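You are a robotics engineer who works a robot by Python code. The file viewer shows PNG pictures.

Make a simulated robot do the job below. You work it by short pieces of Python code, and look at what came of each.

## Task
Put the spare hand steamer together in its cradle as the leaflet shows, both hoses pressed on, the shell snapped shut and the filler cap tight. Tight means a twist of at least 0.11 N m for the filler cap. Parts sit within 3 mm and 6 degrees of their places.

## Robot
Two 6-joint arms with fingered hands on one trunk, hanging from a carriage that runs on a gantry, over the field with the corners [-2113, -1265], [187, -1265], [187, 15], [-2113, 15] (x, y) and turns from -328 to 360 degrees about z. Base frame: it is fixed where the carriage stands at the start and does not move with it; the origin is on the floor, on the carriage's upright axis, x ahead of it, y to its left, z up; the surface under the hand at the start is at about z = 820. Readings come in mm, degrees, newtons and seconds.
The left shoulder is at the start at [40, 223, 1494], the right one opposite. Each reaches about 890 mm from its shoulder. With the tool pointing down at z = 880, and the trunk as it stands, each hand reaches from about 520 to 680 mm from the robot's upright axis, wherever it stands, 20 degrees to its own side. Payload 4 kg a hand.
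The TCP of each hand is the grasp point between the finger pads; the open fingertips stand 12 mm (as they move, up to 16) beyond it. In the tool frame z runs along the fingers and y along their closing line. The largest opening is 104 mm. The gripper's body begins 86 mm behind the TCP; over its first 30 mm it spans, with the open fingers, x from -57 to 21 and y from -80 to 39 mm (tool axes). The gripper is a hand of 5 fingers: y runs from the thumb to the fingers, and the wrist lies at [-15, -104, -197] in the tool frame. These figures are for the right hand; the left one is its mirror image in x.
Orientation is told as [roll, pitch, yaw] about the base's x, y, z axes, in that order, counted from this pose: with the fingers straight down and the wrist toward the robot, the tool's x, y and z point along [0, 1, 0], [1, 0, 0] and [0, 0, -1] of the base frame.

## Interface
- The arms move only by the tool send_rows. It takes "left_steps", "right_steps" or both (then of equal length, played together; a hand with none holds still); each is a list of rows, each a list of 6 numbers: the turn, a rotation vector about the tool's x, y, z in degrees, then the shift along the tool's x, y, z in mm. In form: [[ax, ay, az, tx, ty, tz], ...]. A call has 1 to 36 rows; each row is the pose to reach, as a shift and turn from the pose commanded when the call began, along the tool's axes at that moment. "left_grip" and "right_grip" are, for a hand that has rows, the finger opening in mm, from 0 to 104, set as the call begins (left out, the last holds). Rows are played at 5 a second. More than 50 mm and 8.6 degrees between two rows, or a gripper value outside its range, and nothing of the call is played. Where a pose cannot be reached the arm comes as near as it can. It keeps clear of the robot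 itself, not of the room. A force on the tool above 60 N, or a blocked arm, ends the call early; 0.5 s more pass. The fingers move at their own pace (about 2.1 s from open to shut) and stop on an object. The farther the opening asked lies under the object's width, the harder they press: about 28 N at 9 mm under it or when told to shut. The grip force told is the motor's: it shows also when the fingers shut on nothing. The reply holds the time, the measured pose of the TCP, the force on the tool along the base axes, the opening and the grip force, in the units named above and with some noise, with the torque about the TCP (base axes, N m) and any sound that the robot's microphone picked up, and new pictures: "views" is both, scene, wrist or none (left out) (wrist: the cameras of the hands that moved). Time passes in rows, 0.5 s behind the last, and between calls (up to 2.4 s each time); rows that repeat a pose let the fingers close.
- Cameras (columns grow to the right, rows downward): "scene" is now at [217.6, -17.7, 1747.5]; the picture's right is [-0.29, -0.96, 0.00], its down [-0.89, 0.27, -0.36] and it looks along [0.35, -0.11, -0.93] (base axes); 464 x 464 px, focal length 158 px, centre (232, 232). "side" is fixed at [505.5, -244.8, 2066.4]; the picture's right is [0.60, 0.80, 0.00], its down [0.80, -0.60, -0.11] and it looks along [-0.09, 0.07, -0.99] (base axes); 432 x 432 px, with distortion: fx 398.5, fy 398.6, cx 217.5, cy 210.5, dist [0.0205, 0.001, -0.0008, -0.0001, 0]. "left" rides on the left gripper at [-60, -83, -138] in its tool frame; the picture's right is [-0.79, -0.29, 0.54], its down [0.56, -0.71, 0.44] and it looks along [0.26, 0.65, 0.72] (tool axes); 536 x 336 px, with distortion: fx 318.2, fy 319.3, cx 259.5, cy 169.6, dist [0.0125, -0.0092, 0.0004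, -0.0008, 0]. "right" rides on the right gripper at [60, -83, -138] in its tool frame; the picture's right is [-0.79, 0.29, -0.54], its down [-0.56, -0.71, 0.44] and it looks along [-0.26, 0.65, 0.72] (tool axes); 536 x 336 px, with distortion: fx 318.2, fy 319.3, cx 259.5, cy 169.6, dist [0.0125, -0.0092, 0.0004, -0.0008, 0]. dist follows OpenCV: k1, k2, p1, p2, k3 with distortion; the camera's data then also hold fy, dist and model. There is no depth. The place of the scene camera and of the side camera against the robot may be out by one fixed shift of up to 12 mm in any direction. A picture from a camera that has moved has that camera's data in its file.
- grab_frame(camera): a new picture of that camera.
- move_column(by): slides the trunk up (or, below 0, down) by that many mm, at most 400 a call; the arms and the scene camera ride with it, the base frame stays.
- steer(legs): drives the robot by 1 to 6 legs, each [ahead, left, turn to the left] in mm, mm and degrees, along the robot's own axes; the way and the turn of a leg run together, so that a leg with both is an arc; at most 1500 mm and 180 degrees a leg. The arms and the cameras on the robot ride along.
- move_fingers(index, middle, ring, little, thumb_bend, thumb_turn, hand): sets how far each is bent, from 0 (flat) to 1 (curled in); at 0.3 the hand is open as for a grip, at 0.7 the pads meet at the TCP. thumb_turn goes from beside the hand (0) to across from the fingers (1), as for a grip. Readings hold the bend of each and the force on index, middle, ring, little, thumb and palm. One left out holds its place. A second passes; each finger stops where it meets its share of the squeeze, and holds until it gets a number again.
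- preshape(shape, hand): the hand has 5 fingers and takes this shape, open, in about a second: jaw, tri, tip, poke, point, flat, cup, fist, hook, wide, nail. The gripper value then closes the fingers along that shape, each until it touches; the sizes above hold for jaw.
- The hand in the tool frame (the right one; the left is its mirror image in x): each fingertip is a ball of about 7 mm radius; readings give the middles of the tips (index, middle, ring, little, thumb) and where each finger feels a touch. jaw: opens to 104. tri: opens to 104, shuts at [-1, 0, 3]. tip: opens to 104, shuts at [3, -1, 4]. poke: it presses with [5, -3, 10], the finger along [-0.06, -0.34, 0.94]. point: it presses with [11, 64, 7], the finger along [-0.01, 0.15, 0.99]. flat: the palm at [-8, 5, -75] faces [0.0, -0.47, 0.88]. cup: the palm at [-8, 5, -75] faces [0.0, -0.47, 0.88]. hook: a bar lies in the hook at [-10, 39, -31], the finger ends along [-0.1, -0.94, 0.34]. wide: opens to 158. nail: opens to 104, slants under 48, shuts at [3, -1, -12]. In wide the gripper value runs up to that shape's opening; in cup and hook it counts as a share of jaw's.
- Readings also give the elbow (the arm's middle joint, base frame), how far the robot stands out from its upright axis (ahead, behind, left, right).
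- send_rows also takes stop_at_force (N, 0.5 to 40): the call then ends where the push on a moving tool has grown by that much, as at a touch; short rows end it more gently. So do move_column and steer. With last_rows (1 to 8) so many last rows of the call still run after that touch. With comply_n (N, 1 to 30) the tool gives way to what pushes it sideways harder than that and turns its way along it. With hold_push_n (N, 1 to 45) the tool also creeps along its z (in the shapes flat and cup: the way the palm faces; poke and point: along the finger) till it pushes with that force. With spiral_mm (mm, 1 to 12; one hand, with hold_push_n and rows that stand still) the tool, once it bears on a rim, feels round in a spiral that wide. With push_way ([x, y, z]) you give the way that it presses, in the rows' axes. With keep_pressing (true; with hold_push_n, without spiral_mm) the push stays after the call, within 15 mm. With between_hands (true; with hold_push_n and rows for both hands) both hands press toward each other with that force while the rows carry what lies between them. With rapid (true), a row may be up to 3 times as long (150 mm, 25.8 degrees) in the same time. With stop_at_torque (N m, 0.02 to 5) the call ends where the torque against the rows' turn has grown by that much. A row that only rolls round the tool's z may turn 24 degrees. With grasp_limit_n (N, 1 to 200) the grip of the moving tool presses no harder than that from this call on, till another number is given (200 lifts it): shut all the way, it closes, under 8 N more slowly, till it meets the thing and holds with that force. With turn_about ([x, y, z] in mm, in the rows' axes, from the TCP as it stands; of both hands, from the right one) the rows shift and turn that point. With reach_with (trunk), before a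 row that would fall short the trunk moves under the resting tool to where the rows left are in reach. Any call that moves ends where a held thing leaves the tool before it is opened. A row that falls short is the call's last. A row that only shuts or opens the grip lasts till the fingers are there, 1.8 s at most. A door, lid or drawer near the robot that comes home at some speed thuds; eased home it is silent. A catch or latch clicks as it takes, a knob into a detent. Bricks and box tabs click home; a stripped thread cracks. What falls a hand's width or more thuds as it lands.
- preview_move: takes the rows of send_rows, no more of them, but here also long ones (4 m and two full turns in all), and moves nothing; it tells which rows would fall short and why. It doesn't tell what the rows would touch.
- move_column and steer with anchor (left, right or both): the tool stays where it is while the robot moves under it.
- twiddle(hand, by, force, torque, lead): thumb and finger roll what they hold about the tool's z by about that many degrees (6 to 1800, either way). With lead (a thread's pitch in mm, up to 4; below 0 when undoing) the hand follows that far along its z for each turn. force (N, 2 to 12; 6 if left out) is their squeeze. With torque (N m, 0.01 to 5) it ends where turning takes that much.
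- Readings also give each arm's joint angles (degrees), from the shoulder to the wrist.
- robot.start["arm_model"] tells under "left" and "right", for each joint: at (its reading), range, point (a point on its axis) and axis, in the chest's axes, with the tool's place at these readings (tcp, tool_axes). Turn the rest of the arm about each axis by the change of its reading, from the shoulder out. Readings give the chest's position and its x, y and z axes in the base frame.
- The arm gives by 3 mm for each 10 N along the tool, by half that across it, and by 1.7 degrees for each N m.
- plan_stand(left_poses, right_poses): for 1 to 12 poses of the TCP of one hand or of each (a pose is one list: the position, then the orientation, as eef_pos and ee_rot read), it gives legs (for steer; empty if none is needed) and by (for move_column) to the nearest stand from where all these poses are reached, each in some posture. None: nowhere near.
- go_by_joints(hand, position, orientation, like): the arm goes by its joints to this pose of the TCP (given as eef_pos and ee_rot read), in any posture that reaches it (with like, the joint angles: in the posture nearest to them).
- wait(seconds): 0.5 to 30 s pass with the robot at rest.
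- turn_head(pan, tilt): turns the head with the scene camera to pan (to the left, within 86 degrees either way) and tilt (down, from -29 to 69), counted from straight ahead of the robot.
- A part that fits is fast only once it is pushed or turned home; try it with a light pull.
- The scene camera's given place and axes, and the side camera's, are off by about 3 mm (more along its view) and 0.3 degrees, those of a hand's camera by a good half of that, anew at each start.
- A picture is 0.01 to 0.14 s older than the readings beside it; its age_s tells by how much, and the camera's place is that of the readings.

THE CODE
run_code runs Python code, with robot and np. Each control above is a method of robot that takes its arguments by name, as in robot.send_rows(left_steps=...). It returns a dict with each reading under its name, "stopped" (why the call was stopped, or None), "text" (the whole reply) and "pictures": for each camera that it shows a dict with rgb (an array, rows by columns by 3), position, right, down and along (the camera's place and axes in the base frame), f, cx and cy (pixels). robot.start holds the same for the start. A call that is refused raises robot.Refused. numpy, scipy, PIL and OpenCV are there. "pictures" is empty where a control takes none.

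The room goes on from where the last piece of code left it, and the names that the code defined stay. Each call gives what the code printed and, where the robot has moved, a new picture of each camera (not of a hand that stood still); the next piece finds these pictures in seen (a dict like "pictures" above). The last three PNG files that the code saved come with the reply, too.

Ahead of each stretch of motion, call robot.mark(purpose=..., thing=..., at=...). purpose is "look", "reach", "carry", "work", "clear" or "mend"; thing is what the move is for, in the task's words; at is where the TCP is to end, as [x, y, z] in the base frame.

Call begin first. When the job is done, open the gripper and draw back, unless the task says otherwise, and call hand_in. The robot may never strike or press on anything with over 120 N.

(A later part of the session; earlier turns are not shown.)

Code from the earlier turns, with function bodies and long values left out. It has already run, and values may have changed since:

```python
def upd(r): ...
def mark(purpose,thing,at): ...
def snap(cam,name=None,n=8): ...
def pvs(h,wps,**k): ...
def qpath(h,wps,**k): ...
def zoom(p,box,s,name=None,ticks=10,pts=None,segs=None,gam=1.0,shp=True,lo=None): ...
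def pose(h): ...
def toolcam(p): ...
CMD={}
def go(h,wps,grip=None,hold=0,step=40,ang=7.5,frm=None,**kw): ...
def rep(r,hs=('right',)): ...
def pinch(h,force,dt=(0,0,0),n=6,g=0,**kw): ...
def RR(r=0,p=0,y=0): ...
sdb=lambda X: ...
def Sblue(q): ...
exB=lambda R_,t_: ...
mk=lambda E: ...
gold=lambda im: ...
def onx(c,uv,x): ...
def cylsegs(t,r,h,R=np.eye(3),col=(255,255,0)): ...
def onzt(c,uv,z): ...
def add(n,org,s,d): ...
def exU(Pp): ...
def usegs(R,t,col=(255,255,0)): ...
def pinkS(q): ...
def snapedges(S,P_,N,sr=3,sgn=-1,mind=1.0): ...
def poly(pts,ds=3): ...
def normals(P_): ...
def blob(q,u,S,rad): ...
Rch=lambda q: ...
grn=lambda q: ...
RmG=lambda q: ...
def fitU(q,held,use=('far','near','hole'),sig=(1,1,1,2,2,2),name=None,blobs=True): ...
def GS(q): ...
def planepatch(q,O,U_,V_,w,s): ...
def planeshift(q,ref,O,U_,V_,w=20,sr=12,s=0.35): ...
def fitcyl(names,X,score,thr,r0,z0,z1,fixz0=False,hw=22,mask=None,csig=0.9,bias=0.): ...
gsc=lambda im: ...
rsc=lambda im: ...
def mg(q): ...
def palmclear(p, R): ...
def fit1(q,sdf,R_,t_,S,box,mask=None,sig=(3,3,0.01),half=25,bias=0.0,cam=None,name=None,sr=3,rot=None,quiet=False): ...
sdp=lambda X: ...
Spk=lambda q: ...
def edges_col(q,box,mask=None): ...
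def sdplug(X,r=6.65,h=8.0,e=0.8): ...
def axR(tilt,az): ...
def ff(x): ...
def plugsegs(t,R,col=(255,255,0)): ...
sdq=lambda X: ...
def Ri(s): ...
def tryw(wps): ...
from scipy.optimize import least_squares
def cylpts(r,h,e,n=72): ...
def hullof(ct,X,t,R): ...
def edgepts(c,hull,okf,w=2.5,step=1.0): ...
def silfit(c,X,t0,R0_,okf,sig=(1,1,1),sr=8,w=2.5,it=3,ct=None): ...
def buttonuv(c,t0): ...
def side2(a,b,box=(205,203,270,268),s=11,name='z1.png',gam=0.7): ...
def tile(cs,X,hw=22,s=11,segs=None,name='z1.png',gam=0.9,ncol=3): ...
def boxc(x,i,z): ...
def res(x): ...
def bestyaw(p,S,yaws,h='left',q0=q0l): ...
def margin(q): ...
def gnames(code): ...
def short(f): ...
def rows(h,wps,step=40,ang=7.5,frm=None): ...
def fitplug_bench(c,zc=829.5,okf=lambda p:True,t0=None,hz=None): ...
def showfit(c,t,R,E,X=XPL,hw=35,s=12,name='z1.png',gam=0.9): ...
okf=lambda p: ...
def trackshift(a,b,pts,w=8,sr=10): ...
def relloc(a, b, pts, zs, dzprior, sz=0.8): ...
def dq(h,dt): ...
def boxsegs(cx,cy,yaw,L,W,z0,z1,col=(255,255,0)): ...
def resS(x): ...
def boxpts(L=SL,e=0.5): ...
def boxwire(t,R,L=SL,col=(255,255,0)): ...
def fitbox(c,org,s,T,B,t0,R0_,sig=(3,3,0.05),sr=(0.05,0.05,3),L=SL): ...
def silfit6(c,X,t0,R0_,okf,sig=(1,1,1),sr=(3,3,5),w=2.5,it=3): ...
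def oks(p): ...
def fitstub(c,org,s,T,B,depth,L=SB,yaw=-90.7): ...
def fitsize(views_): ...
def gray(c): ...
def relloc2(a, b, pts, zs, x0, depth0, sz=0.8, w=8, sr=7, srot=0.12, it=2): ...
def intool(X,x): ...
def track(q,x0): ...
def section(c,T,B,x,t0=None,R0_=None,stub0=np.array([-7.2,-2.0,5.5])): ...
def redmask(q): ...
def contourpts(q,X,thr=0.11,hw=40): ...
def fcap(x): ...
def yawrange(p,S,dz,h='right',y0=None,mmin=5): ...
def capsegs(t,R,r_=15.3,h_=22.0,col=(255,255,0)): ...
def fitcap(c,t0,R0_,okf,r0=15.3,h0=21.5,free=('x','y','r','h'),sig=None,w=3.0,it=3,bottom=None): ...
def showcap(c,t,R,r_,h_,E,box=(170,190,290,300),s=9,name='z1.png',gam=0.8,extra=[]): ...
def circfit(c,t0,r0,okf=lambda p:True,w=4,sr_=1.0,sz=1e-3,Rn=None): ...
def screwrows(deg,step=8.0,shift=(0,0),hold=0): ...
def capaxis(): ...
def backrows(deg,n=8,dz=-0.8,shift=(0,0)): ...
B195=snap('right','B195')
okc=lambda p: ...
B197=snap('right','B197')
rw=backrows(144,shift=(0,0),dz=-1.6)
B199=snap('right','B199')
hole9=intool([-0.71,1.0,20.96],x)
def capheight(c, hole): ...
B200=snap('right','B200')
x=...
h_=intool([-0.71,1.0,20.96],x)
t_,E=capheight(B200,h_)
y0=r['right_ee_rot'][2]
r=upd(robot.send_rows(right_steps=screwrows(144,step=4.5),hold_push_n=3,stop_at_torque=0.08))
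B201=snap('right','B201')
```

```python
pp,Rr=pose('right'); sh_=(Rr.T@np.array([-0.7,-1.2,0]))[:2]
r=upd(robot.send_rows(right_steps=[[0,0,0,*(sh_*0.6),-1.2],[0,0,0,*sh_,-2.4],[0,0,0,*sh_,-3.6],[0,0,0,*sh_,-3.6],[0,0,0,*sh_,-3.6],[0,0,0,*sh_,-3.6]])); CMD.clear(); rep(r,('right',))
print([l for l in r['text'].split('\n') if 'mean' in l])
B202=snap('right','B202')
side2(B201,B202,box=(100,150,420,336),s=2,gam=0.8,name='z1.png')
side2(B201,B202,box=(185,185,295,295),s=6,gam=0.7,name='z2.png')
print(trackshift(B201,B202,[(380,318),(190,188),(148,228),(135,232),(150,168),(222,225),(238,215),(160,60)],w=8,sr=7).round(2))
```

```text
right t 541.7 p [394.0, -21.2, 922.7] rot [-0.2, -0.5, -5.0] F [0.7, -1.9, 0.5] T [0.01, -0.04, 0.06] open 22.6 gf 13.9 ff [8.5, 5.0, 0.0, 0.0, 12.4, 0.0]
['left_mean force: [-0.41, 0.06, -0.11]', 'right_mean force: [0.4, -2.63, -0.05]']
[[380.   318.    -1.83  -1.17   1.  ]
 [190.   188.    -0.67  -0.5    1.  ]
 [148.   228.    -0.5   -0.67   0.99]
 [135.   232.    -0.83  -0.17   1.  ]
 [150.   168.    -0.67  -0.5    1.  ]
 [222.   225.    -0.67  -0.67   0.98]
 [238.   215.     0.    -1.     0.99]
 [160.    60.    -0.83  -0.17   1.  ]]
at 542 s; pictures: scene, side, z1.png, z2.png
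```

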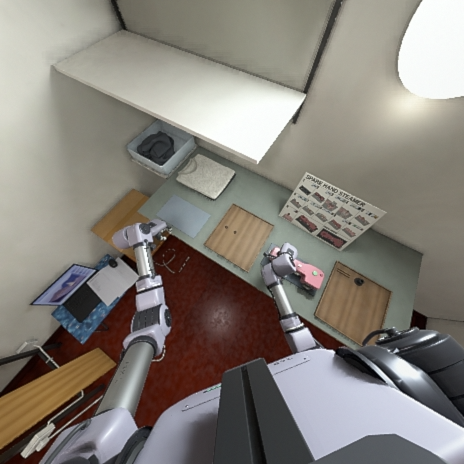

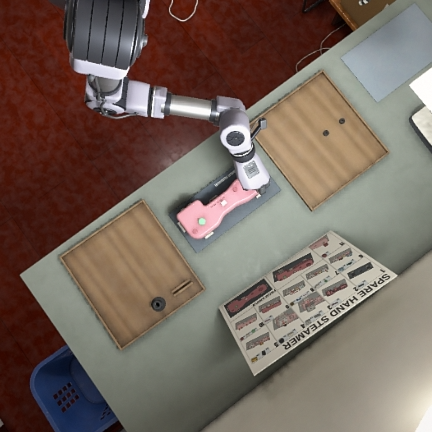

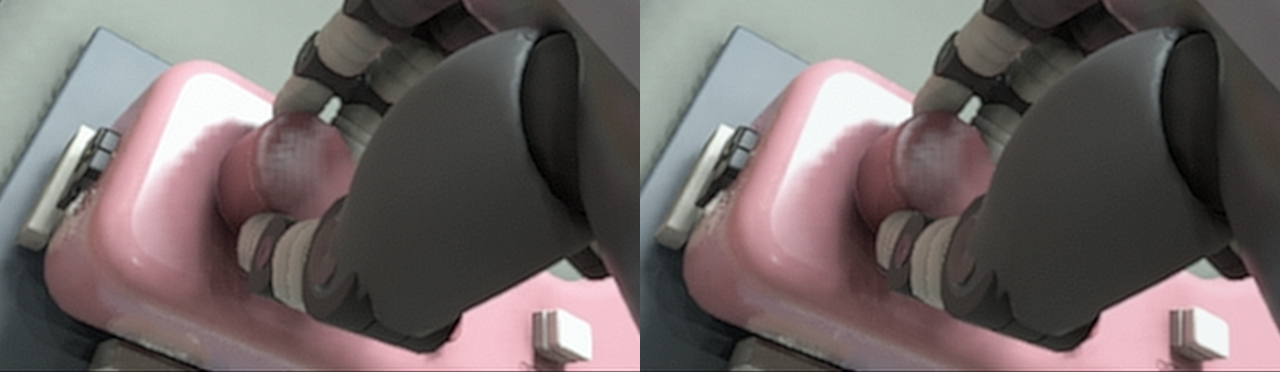

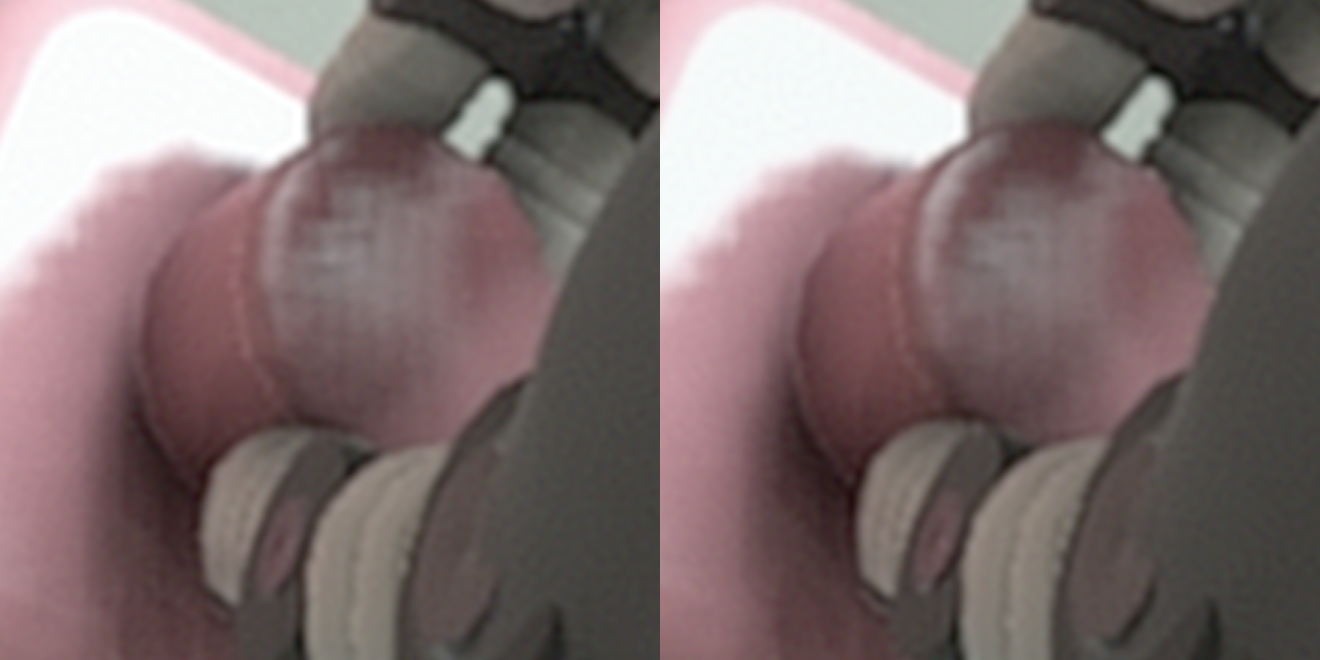

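```python
pp,Rr=pose('right'); sh_=(Rr.T@np.array([0.1,-1.6,0]))[:2]
r=upd(robot.send_rows(right_steps=[[0,0,0,*(sh_*0.6),-1.0],[0,0,0,*sh_,-2.2],[0,0,0,*sh_,-2.2],[0,0,0,*sh_,-2.2],[0,0,0,*sh_,-2.2]])); CMD.clear(); rep(r,('right',))
print([l for l in r['text'].split('\n') if 'right_mean' in l])
B203=snap('right','B203')
side2(B202,B203,box=(100,150,320,336),s=3,gam=0.8,name='z1.png')
print(trackshift(B202,B203,[(380,318),(190,188),(148,228),(135,232),(150,168),(222,225),(238,215),(160,60)],w=8,sr=7).round(2))
```

```text
right t 543.0 p [393.5, -23.2, 924.0] rot [-0.4, -0.5, -5.0] F [0.3, -1.3, -1.8] T [-0.01, 0.01, 0.02] open 22.7 gf 13.9 ff [8.0, 5.0, 0.0, 0.0, 12.6, 0.0]
['right_mean force: [0.2, -1.31, -1.69]']
[[380.   318.    -1.67   0.     1.  ]
 [190.   188.    -1.     0.17   1.  ]
 [148.   228.    -1.     0.17   0.99]
 [135.   232.    -1.17   0.     0.99]
 [150.   168.    -1.17   0.17   1.  ]
 [222.   225.     0.     0.33   0.99]
 [238.   215.     0.     0.17   0.99]
 [160.    60.    -1.     0.5    1.  ]]
at 543 s; pictures: scene, side, z1.png
```

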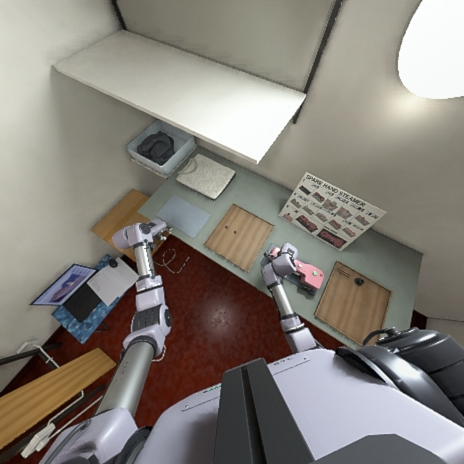

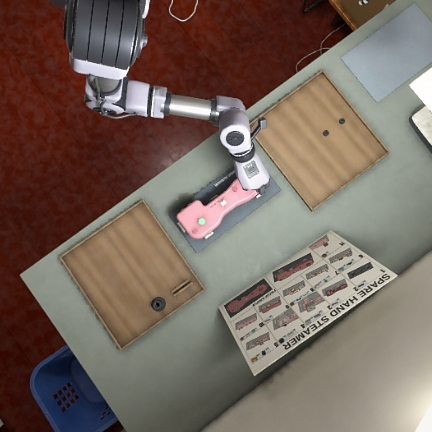

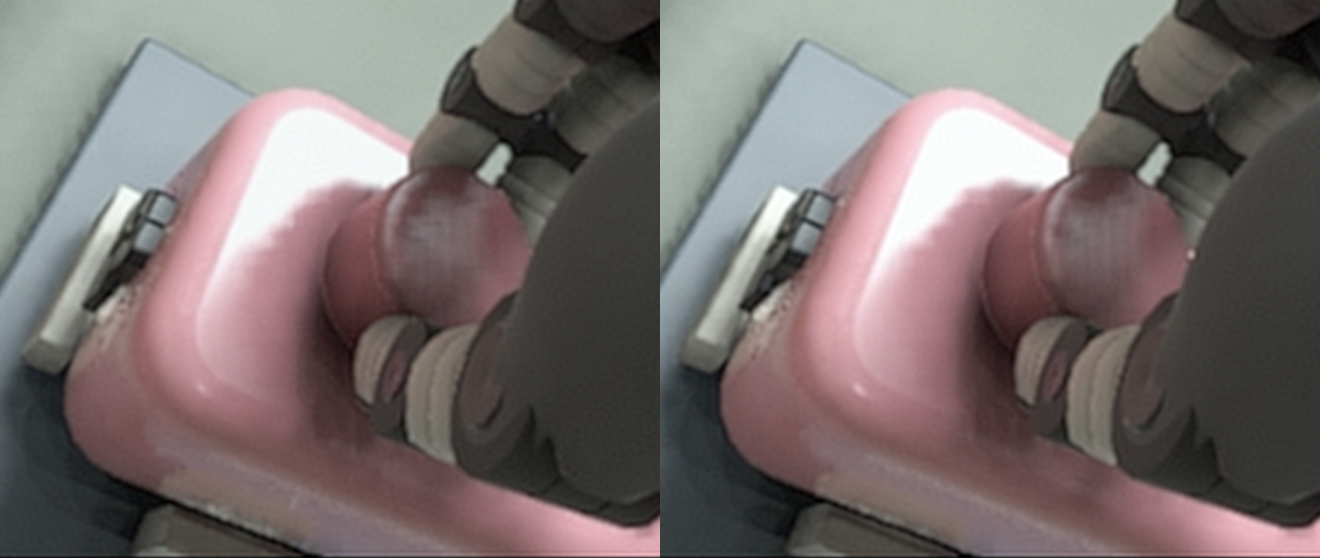

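```python
rw=backrows(144,shift=(0,0),dz=0.8)
r=upd(robot.send_rows(right_steps=rw,right_grip=42)); CMD.clear(); rep(r,('right',)); print(capaxis())
B204=snap('right','B204')
ptsR=[(112,245),(150,190),(100,193),(40,200),(225,172)]; zsR=[7,-73,-73,-73,-73]
x=relloc2(B195,B204,ptsR,zsR,[0,0,1,0,0,0],20.96,w=10,sz=1.5,srot=0.3)
h_=intool([-0.71,1.0,20.96],x); print('hole',h_); t_,E=capheight(B204,h_); print(t_)
showcap(B204,t_,pose('right')[1].T,15.5,22.1,E,box=(180,175,300,295),name='z2.png')
```

```text
right t 546.7 p [393.8, -23.5, 925.0] rot [-0.2, 0.3, 138.8] F [-0.6, -0.1, -1.0] T [0.0, -0.02, 0.01] open 43.4 gf 0.0 ff [0.0, 0.0, 0.1, 0.1, 0.0, 0.1]
[394.03 -23.3  926.12]
rel [ 1.42 -1.92 -0.68 -0.35  0.28  0.4 ] n 5 rms 0.11
hole [-2.22  2.81 21.65]
gap under cap 1.71 cap centre z 8.89
[-2.72  2.41  8.89]
at 547 s; pictures: scene, right, side, z2.png
```

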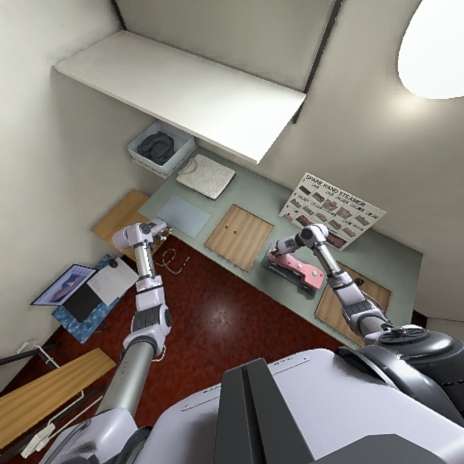

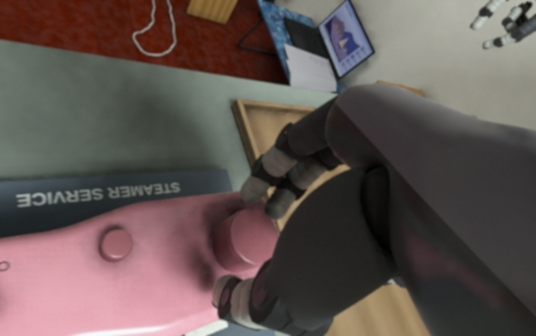

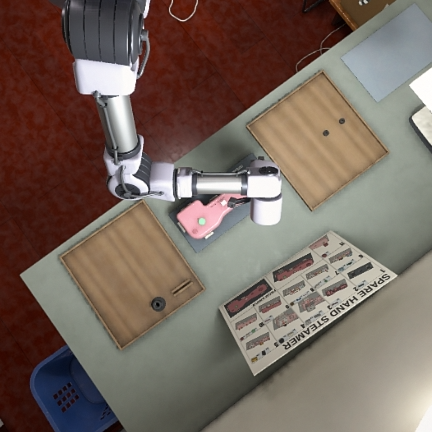

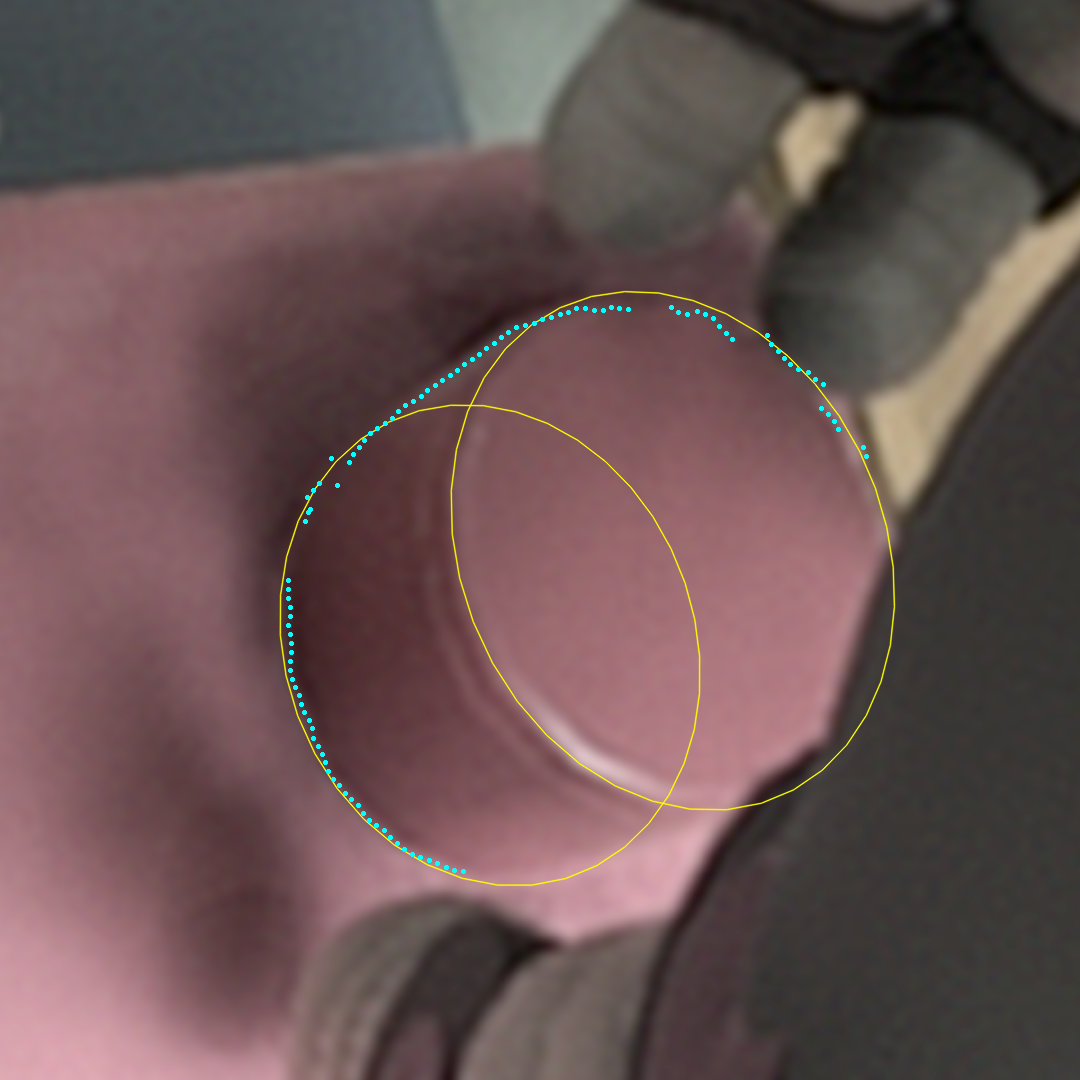

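```python
r=upd(robot.send_rows(right_steps=[[0,0,0,-1.0,0.9,1.6],[0,0,0,-1.6,1.4,2.8]],right_grip=37)); CMD.clear()
r=pinch('right',14,n=5); print(r.get('right_touch'))
y0=r['right_ee_rot'][2]
r=upd(robot.send_rows(right_steps=screwrows(144,step=4.5,shift=(1.0,0)),hold_push_n=3,stop_at_torque=0.08)); CMD.clear(); rep(r,('right',)); print(capaxis(),r.get('right_touch'),'turned',y0-r['right_ee_rot'][2])
B205=snap('right','B205')
print([l for l in r['text'].split('\n') if 'heard' in l or 'stopp' in l])
```

```text
right t 549.5 p [394.8, -20.5, 921.3] rot [-0.1, 0.2, 138.7] F [-1.0, 0.4, 0.0] T [0.04, 0.05, -0.03] open 24.3 gf 9.5 ff [5.3, 3.6, 0.0, 0.0, 8.2, 0.0]
  tips [[6.9, 19.9, 4.2], [-10.9, 19.0, 3.7], [-25.9, -6.5, -63.3], [-42.3, -9.9, -67.6], [0.3, -20.0, 2.8]]
[[5.0, 15.5, 3.7], [-6.5, 13.9, 3.9], None, None, [-0.1, -15.0, 0.8]]
right t 556.3 p [393.0, -20.4, 921.6] rot [-0.1, -0.4, -5.2] F [-0.4, -0.8, 3.1] T [0.0, 0.0, 0.0] open 24.5 gf 14.3 ff [8.2, 3.6, 0.0, 0.0, 12.0, 0.0]
[393.75 -21.35 921.37] [[7.1, 14.1, 3.5], [-6.1, 14.0, 4.0], None, None, [0.1, -15.1, 2.6]] turned 143.89999999999998
[]
at 556 s; pictures: scene, right, side
```

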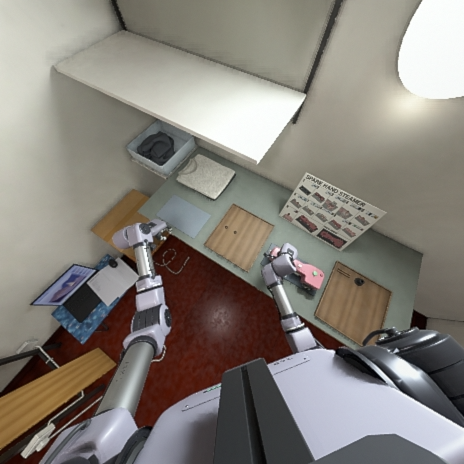

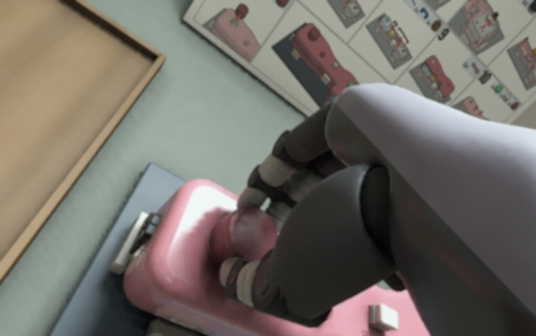

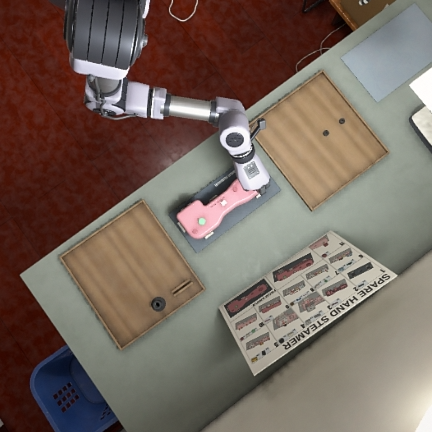

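```python
rw=backrows(144,shift=(0.9,0.9),dz=-1.6)
r=upd(robot.send_rows(right_steps=rw,right_grip=42)); CMD.clear(); rep(r,('right',)); print(capaxis())
B206=snap('right','B206')
x=relloc2(B195,B206,ptsR,zsR,[0,0,2.5,0,0,0],20.96,w=10,sz=1.5,srot=0.3)
h_=intool([-0.71,1.0,20.96],x); print('hole',h_); t_,E=capheight(B206,h_); print(t_)
side2(B204,B206,box=(185,185,295,295),s=6,gam=0.7)
```

```text
right t 558.9 p [395.0, -21.2, 919.8] rot [-0.1, 0.1, 139.0] F [0.3, 0.2, -0.5] T [-0.01, -0.01, 0.0] open 43.4 gf 0.1 ff [0.0, 0.0, 0.0, 0.0, 0.0, 0.0]
[394.73 -20.16 920.31]
rel [-1.38  0.4   5.19 -0.45  0.24  0.05] n 5 rms 0.15
hole [ 0.6   0.48 15.78]
gap under cap 0.55 cap centre z 4.18
[0.1  0.08 4.18]
at 559 s; pictures: scene, right, side, z1.png
```

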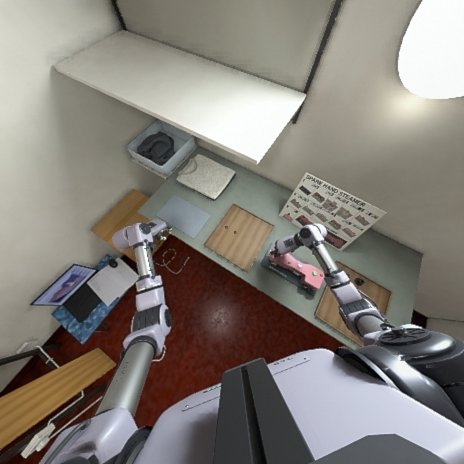

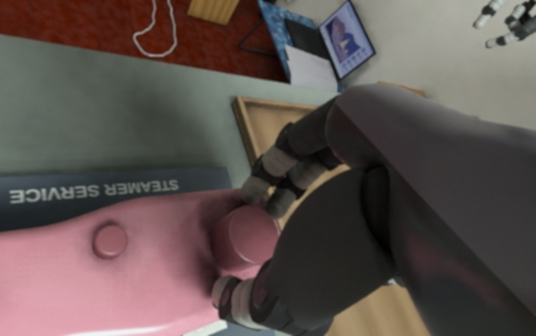

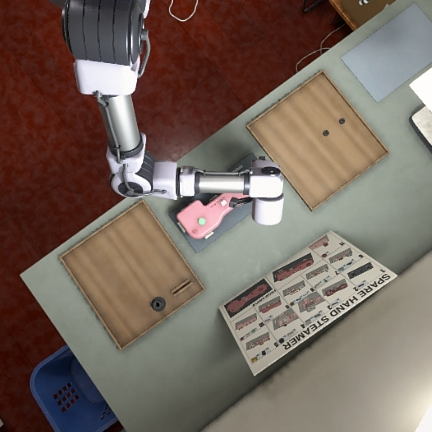

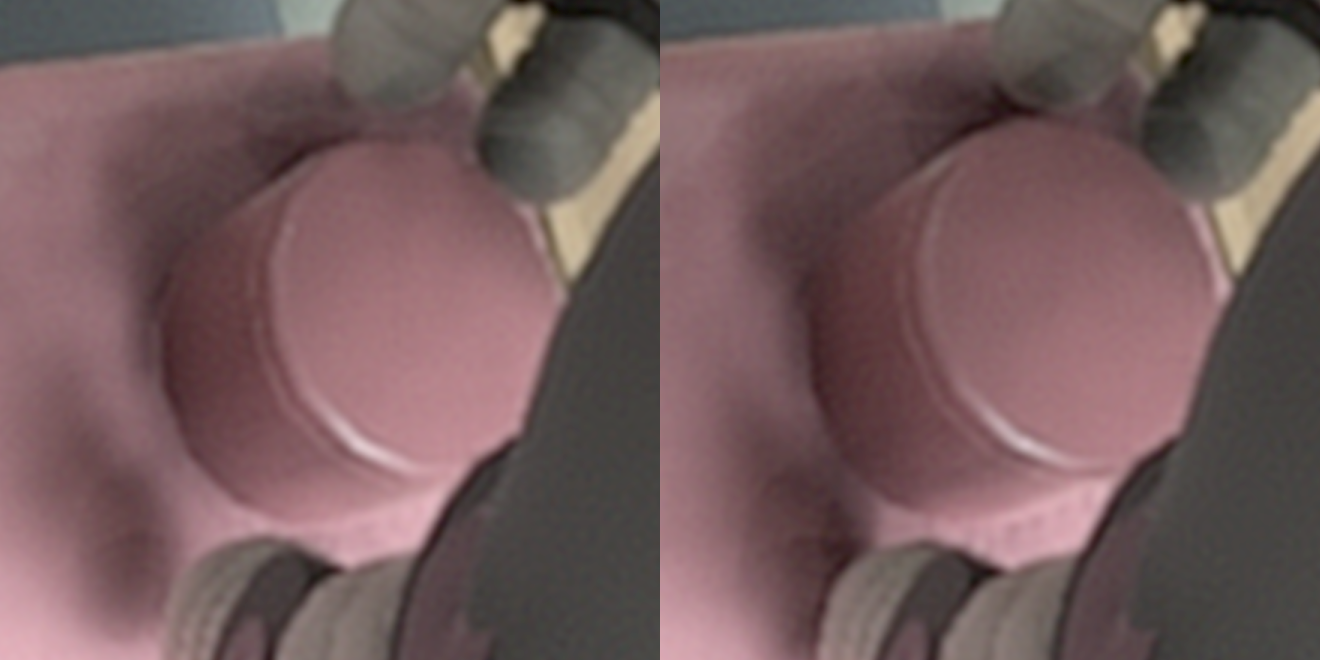

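```python
r=pinch('right',14,n=5,dt=(0.5,-0.3,-0.6)); print(r.get('right_touch'))
y0=r['right_ee_rot'][2]
r=upd(robot.send_rows(right_steps=screwrows(140,step=4.0,shift=(1.0,0)),hold_push_n=3,stop_at_torque=0.08)); CMD.clear(); rep(r,('right',)); print(capaxis(),r.get('right_touch'),'turned',y0-r['right_ee_rot'][2])
B207=snap('right','B207')
print([l for l in r['text'].split('\n') if 'heard' in l or 'stopp' in l or 'mean' in l])
```

```text
right t 561.2 p [393.9, -22.0, 920.5] rot [0.0, -0.1, 138.9] F [-1.4, 0.5, 0.3] T [0.02, 0.04, -0.03] open 26.1 gf 10.3 ff [3.9, 4.8, 0.0, 0.0, 7.9, 0.0]
  tips [[6.9, 19.8, 4.2], [-9.6, 19.6, 3.8], [-27.2, -6.0, -64.7], [-41.9, -7.7, -69.5], [0.3, -20.5, 2.2]]
[[4.8, 15.2, 4.5], [-7.5, 14.7, 3.3], None, None, [-0.1, -14.9, 2.4]]
STOPPED: stopped in row 7 (right hand): the torque grew by the amount asked; the commanded pose is now the measured one
right t 563.6 p [395.2, -21.1, 920.3] rot [-0.2, 0.3, 114.7] F [0.9, 0.6, 0.1] T [0.01, 0.01, 0.07] open 25.1 gf 14.2 ff [7.0, 5.5, 0.0, 0.0, 12.1, 0.0]
[394.61 -20.83 920.62] [[6.4, 15.5, 4.1], [-7.2, 13.5, 4.3], None, None, [0.1, -14.4, 2.4]] turned 24.200000000000003
['stopped in row 7 (right hand): the torque grew by the amount asked; the commanded pose is now the measured one']
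at 564 s; pictures: scene, right, side
```

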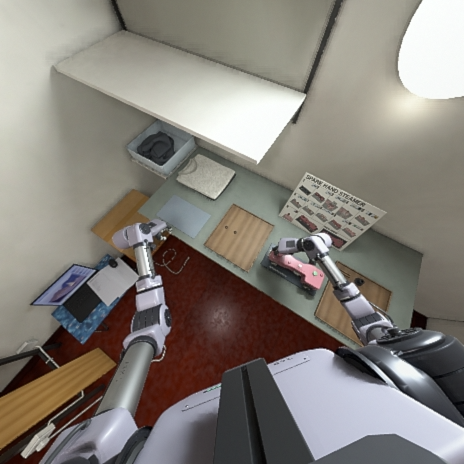

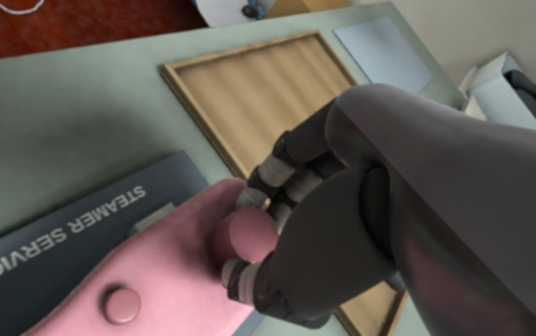

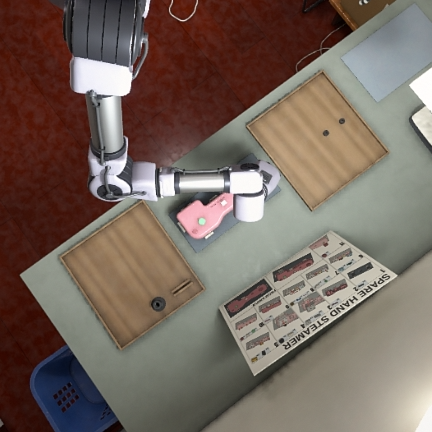

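```python
Ts=[]
for i in range(6):
    q_=robot.preview_move(right_steps=[[0,0,2,0,0,0]]); Ts.append((q_.get('time_s'),q_.get('right_torque')))
print(Ts)
q_=robot.grab_frame(camera='right'); print(q_.get('right_torque'),q_.get('time_s'))
```

```text
[(None, None), (None, None), (None, None), (None, None), (None, None), (None, None)]
None None
at 564 s; pictures: scene, side
```

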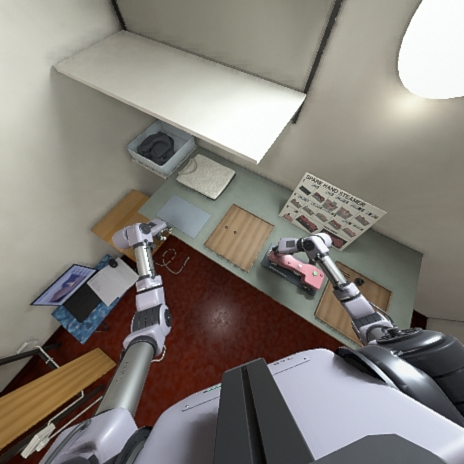

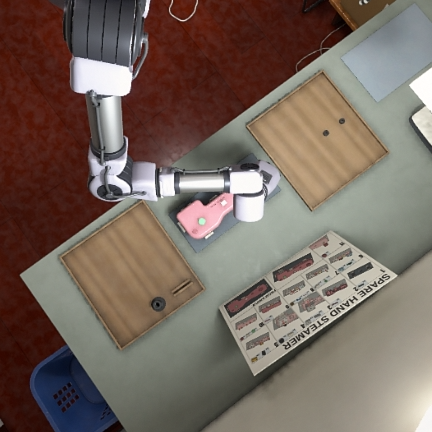

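```python
mark('work','filler cap',[395,-21,920])
hist=[]
for i in range(6):
    r=upd(robot.send_rows(right_steps=screwrows(3.0,step=1.5),hold_push_n=3,stop_at_torque=0.12)); CMD.clear()
    hist.append((r['time_s'],r['right_ee_rot'][2],r['right_torque'][2],r['right_contact_force'],r['right_finger forces'],r['stopped'],[l for l in r['text'].split('\n') if 'heard' in l])); print(hist[-1])
    if r['right_torque'][2]>=0.15 or r['stopped'] or hist[-1][-1]: break
B208=snap('right','B208')
```

```text
(564.5, 111.5, 0.14, [1.7, 1.0, 5.2], [7.2, 5.2, 0.0, 0.0, 12.8, 0.0], None, [])
(565.2, 108.8, 0.16, [1.4, 1.0, 3.4], [7.2, 4.9, 0.0, 0.0, 12.2, 0.0], None, [])
at 565 s; pictures: scene, right, side
```

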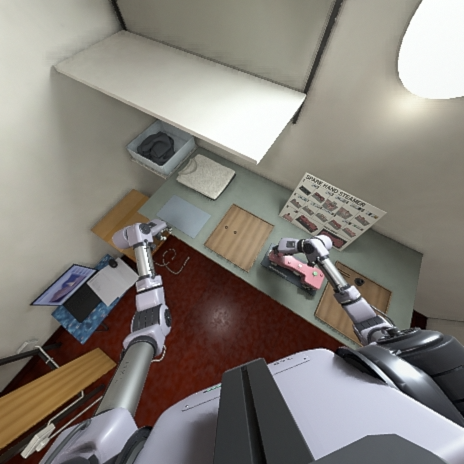

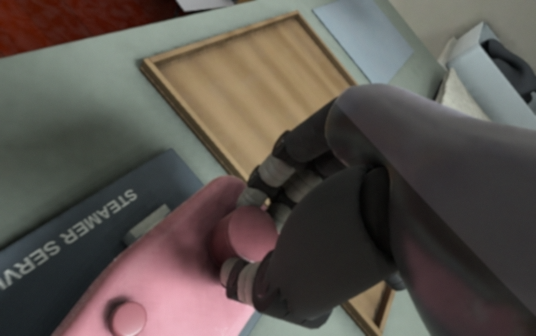

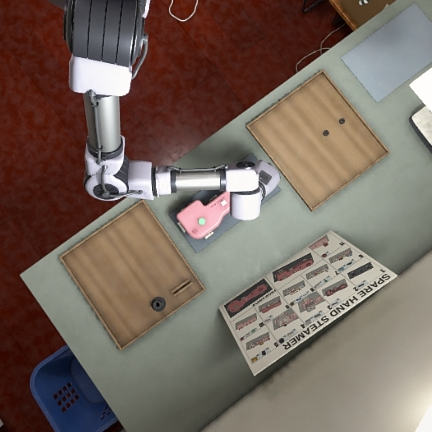

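```python
r=upd(robot.send_rows(right_steps=screwrows(2.5,step=1.25),hold_push_n=3,stop_at_torque=0.1)); CMD.clear()
print(r['time_s'],r['right_ee_rot'][2],r['right_torque'],r['right_contact_force'],r['right_finger forces'],r['stopped'],[l for l in r['text'].split('\n') if 'heard' in l])
```

```text
565.9 106.4 [-0.02, 0.02, 0.11] [1.4, 1.7, 3.4] [7.3, 5.2, 0.0, 0.1, 12.1, 0.0] None []
at 566 s; pictures: scene, side
```

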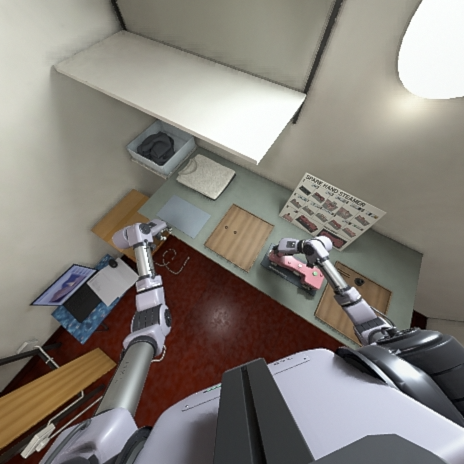

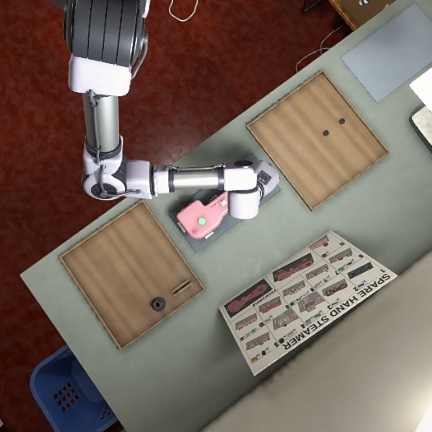

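```python
B209=snap('right','B209')
side2(B207,B209,box=(190,190,290,290),s=7,gam=0.6,name='z1.png')
# steamer against cradle: relative pose of the hand from shell features and from cradle features
B208p=B208
pa=[(122,305),(215,185),(160,232)]
xs=relloc2(B207,B209,[(122,305),(225,182),(100,275)],[7,-4,-4],[0,0,0,0,0,8.3],17.0,w=10,sz=0.5,srot=0.5)
xc=relloc2(B207,B209,[(182,155),(130,197),(90,222),(50,245),(165,67)],[-73,-73,-73,-73,-66],[0,0,0,0,0,8.3],17.0,w=10,sz=0.5,srot=0.5)
S2=snap('side','S_end1')
zoom(S2,(160,140,300,260),7,'z2.png')
```

```text
rel [-0.8   0.64  1.84  0.17  0.01  8.01] n 3 rms 1.02
rel [-0.21  0.27  0.11  0.25 -0.18  8.27] n 5 rms 0.15
at 566 s; pictures: z1.png, z2.png
```

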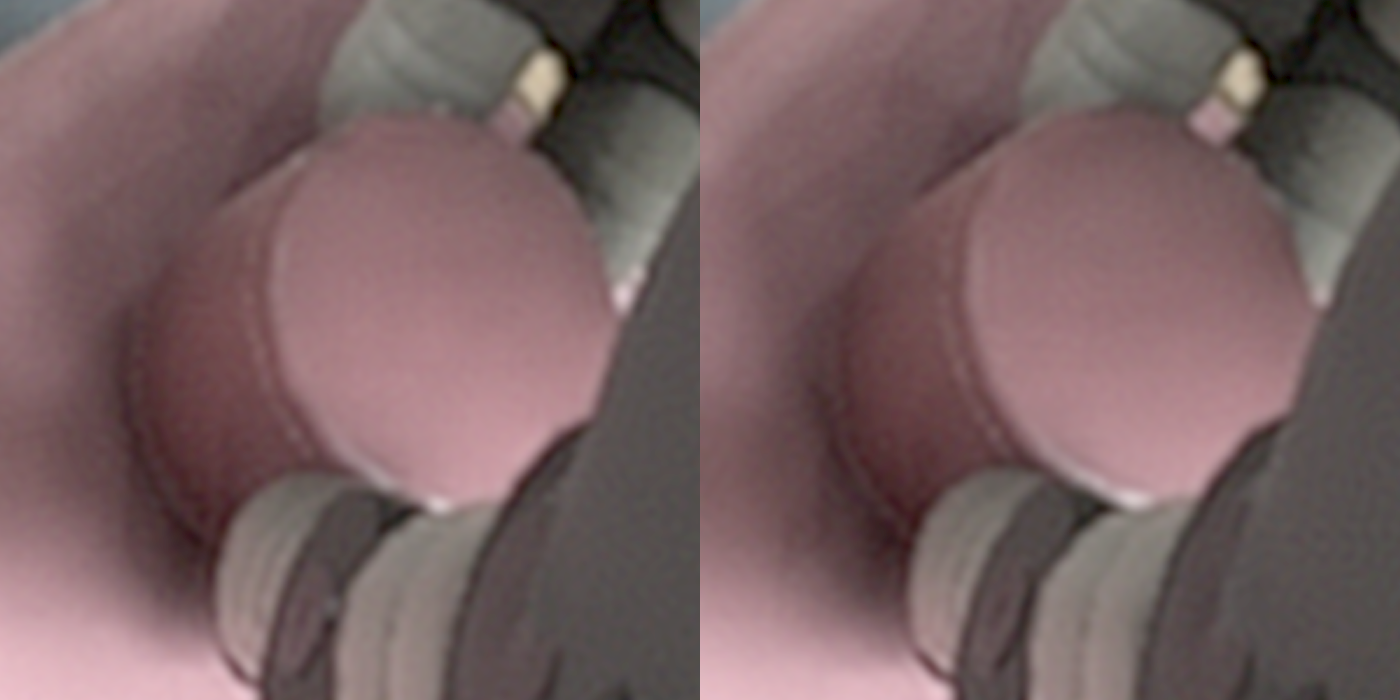

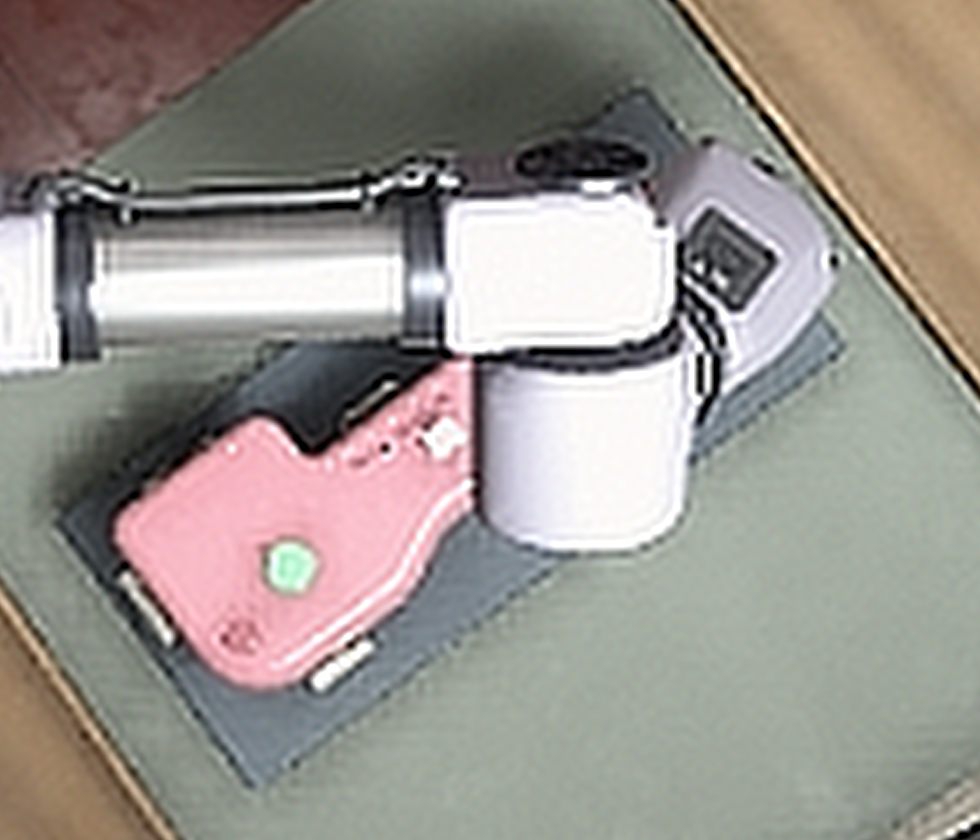

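```python
r=upd(robot.send_rows(right_steps=screwrows(5.0,step=2.5),hold_push_n=3,stop_at_torque=0.11)); CMD.clear()
print(r['time_s'],r['right_ee_rot'][2],r['right_torque'],r['right_contact_force'],r['right_finger forces'],r['stopped'],[l for l in r['text'].split('\n') if 'heard' in l])
```

```text
566.7 101.2 [-0.03, 0.0, 0.2] [1.7, 0.1, 2.4] [7.0, 5.0, 0.0, 0.0, 12.5, 0.0] None []
at 567 s; pictures: scene, right, side
```

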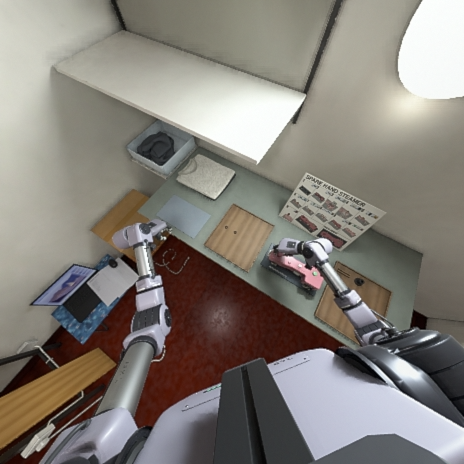

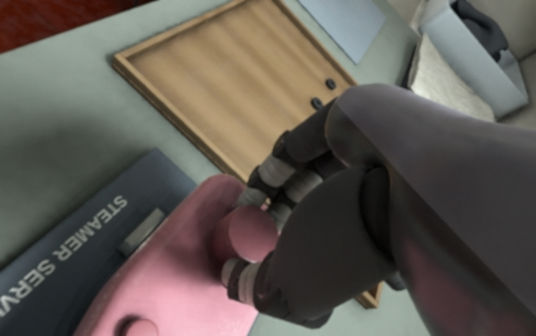

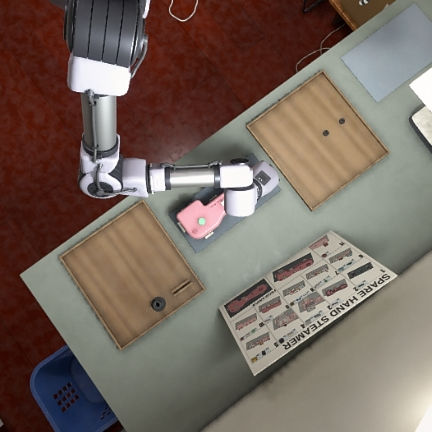

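```python
pp,Rr=pose('right')
wps=[(pp+[0,0,1.0],Rr,0.5),(pp+[0,0,40],Rr,14),(np.array([420,-70,1010.]),RR(0,0,100)),(np.array([465,-190,1060.]),RR(0,0,100))]
print(pvs('right',wps)); qpath('right',wps)
for w in wps: print(palmclear(w[0],w[1]))
```

```text
right hand would fall short: row 8, 9, 10, 11 (row 8: the arm can't take that pose from this posture; short by 3.0 mm and 0.0 degrees; the last pose is in reach with the trunk moved by 100.0 mm; with reach_with the robot looks for
   [395. -21. 920.] [-20.  28. 107.  55. -60. -53.] 0.0
   [395. -21. 921.] [-20.  28. 107.  55. -60. -53.] 0.0
   [395. -21. 934.] [-21.  30. 110.  55. -61. -51.] 0.0
   [395. -21. 947.] [-21.  31. 112.  56. -61. -49.] 0.0
   [395. -21. 960.] [-22.  33. 114.  56. -61. -46.] 0.0
   [407. -46. 985.] [-27.  45. 118.  62. -54. -41.] 0.0
   [ 420.  -70. 1010.] [-35.  61. 121.  70. -40. -36.] 0.0
   [ 431. -100. 1022.] [-54.  88. 120.  77. -11. -29.] 3.1
   [ 442. -130. 1035.] [ -55.  103.  109.  163.  -13. -102.] 15.6
   [ 454. -160. 1048.] [ -54.  101.  101.  163.  -24. -103.] 34.8
   [ 465. -190. 1060.] [ -53.   98.   93.  163.  -36. -105.] 49.7
252.3
271.7
279.3
312.8
at 567 s; pictures: scene, side
```

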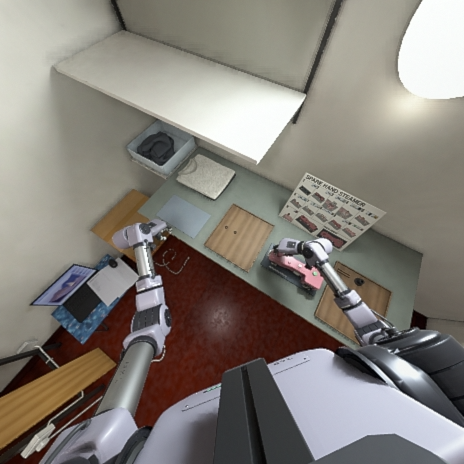

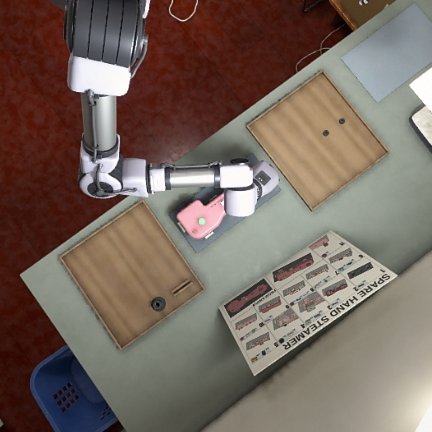

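```python
wps=[(pp+[0,0,1.0],Rr,0.5),(pp+[0,0,40],Rr,14),(np.array([375,15,1030.]),RR(0,0,100),25)]
t=pvs('right',wps); print(t); qpath('right',wps)
if t.startswith('every'):
    mark('clear','filler cap',[375,15,1030])
    r=go('right',wps,grip=70,grasp_limit_n=200)
    B210=snap('right','B210')
    zoom(B210,(0,170,300,336),4,'z1.png',gam=0.8)
    S3=snap('side','S_end2'); zoom(S3,(160,140,300,260),7,'z2.png')
    S4=snap('scene','S_end3'); zoom(S4,(240,220,350,320),9,'z3.png')
```

```text
every row is in reach
   [395. -21. 920.] [-20.  28. 107.  55. -60. -53.] 0.0
   [395. -21. 921.] [-20.  28. 107.  55. -60. -53.] 0.0
   [395. -21. 934.] [-21.  30. 110.  55. -61. -51.] 0.0
   [395. -21. 947.] [-21.  31. 112.  56. -61. -49.] 0.0
   [395. -21. 960.] [-22.  33. 114.  56. -61. -46.] 0.0
   [390. -12. 977.] [-22.  33. 118.  54. -63. -43.] 0.0
   [385.  -3. 995.] [-21.  33. 121.  53. -65. -40.] 0.0
   [ 380.    6. 1012.] [-21.  32. 124.  51. -68. -37.] 0.0
   [ 375.   15. 1030.] [-20.  31. 127.  50. -71. -34.] 0.0
right t 571.0 p [374.1, 17.4, 1028.8] rot [0.0, 0.0, 100.0] F [-0.4, 0.7, -0.3] T [0.0, 0.01, 0.0] open 67.9 gf 0.0 ff [0.0, 0.1, 0.1, 0.0, 0.0, 0.0]
at 571 s; pictures: scene, right, side, z1.png, z2.png, z3.png
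```

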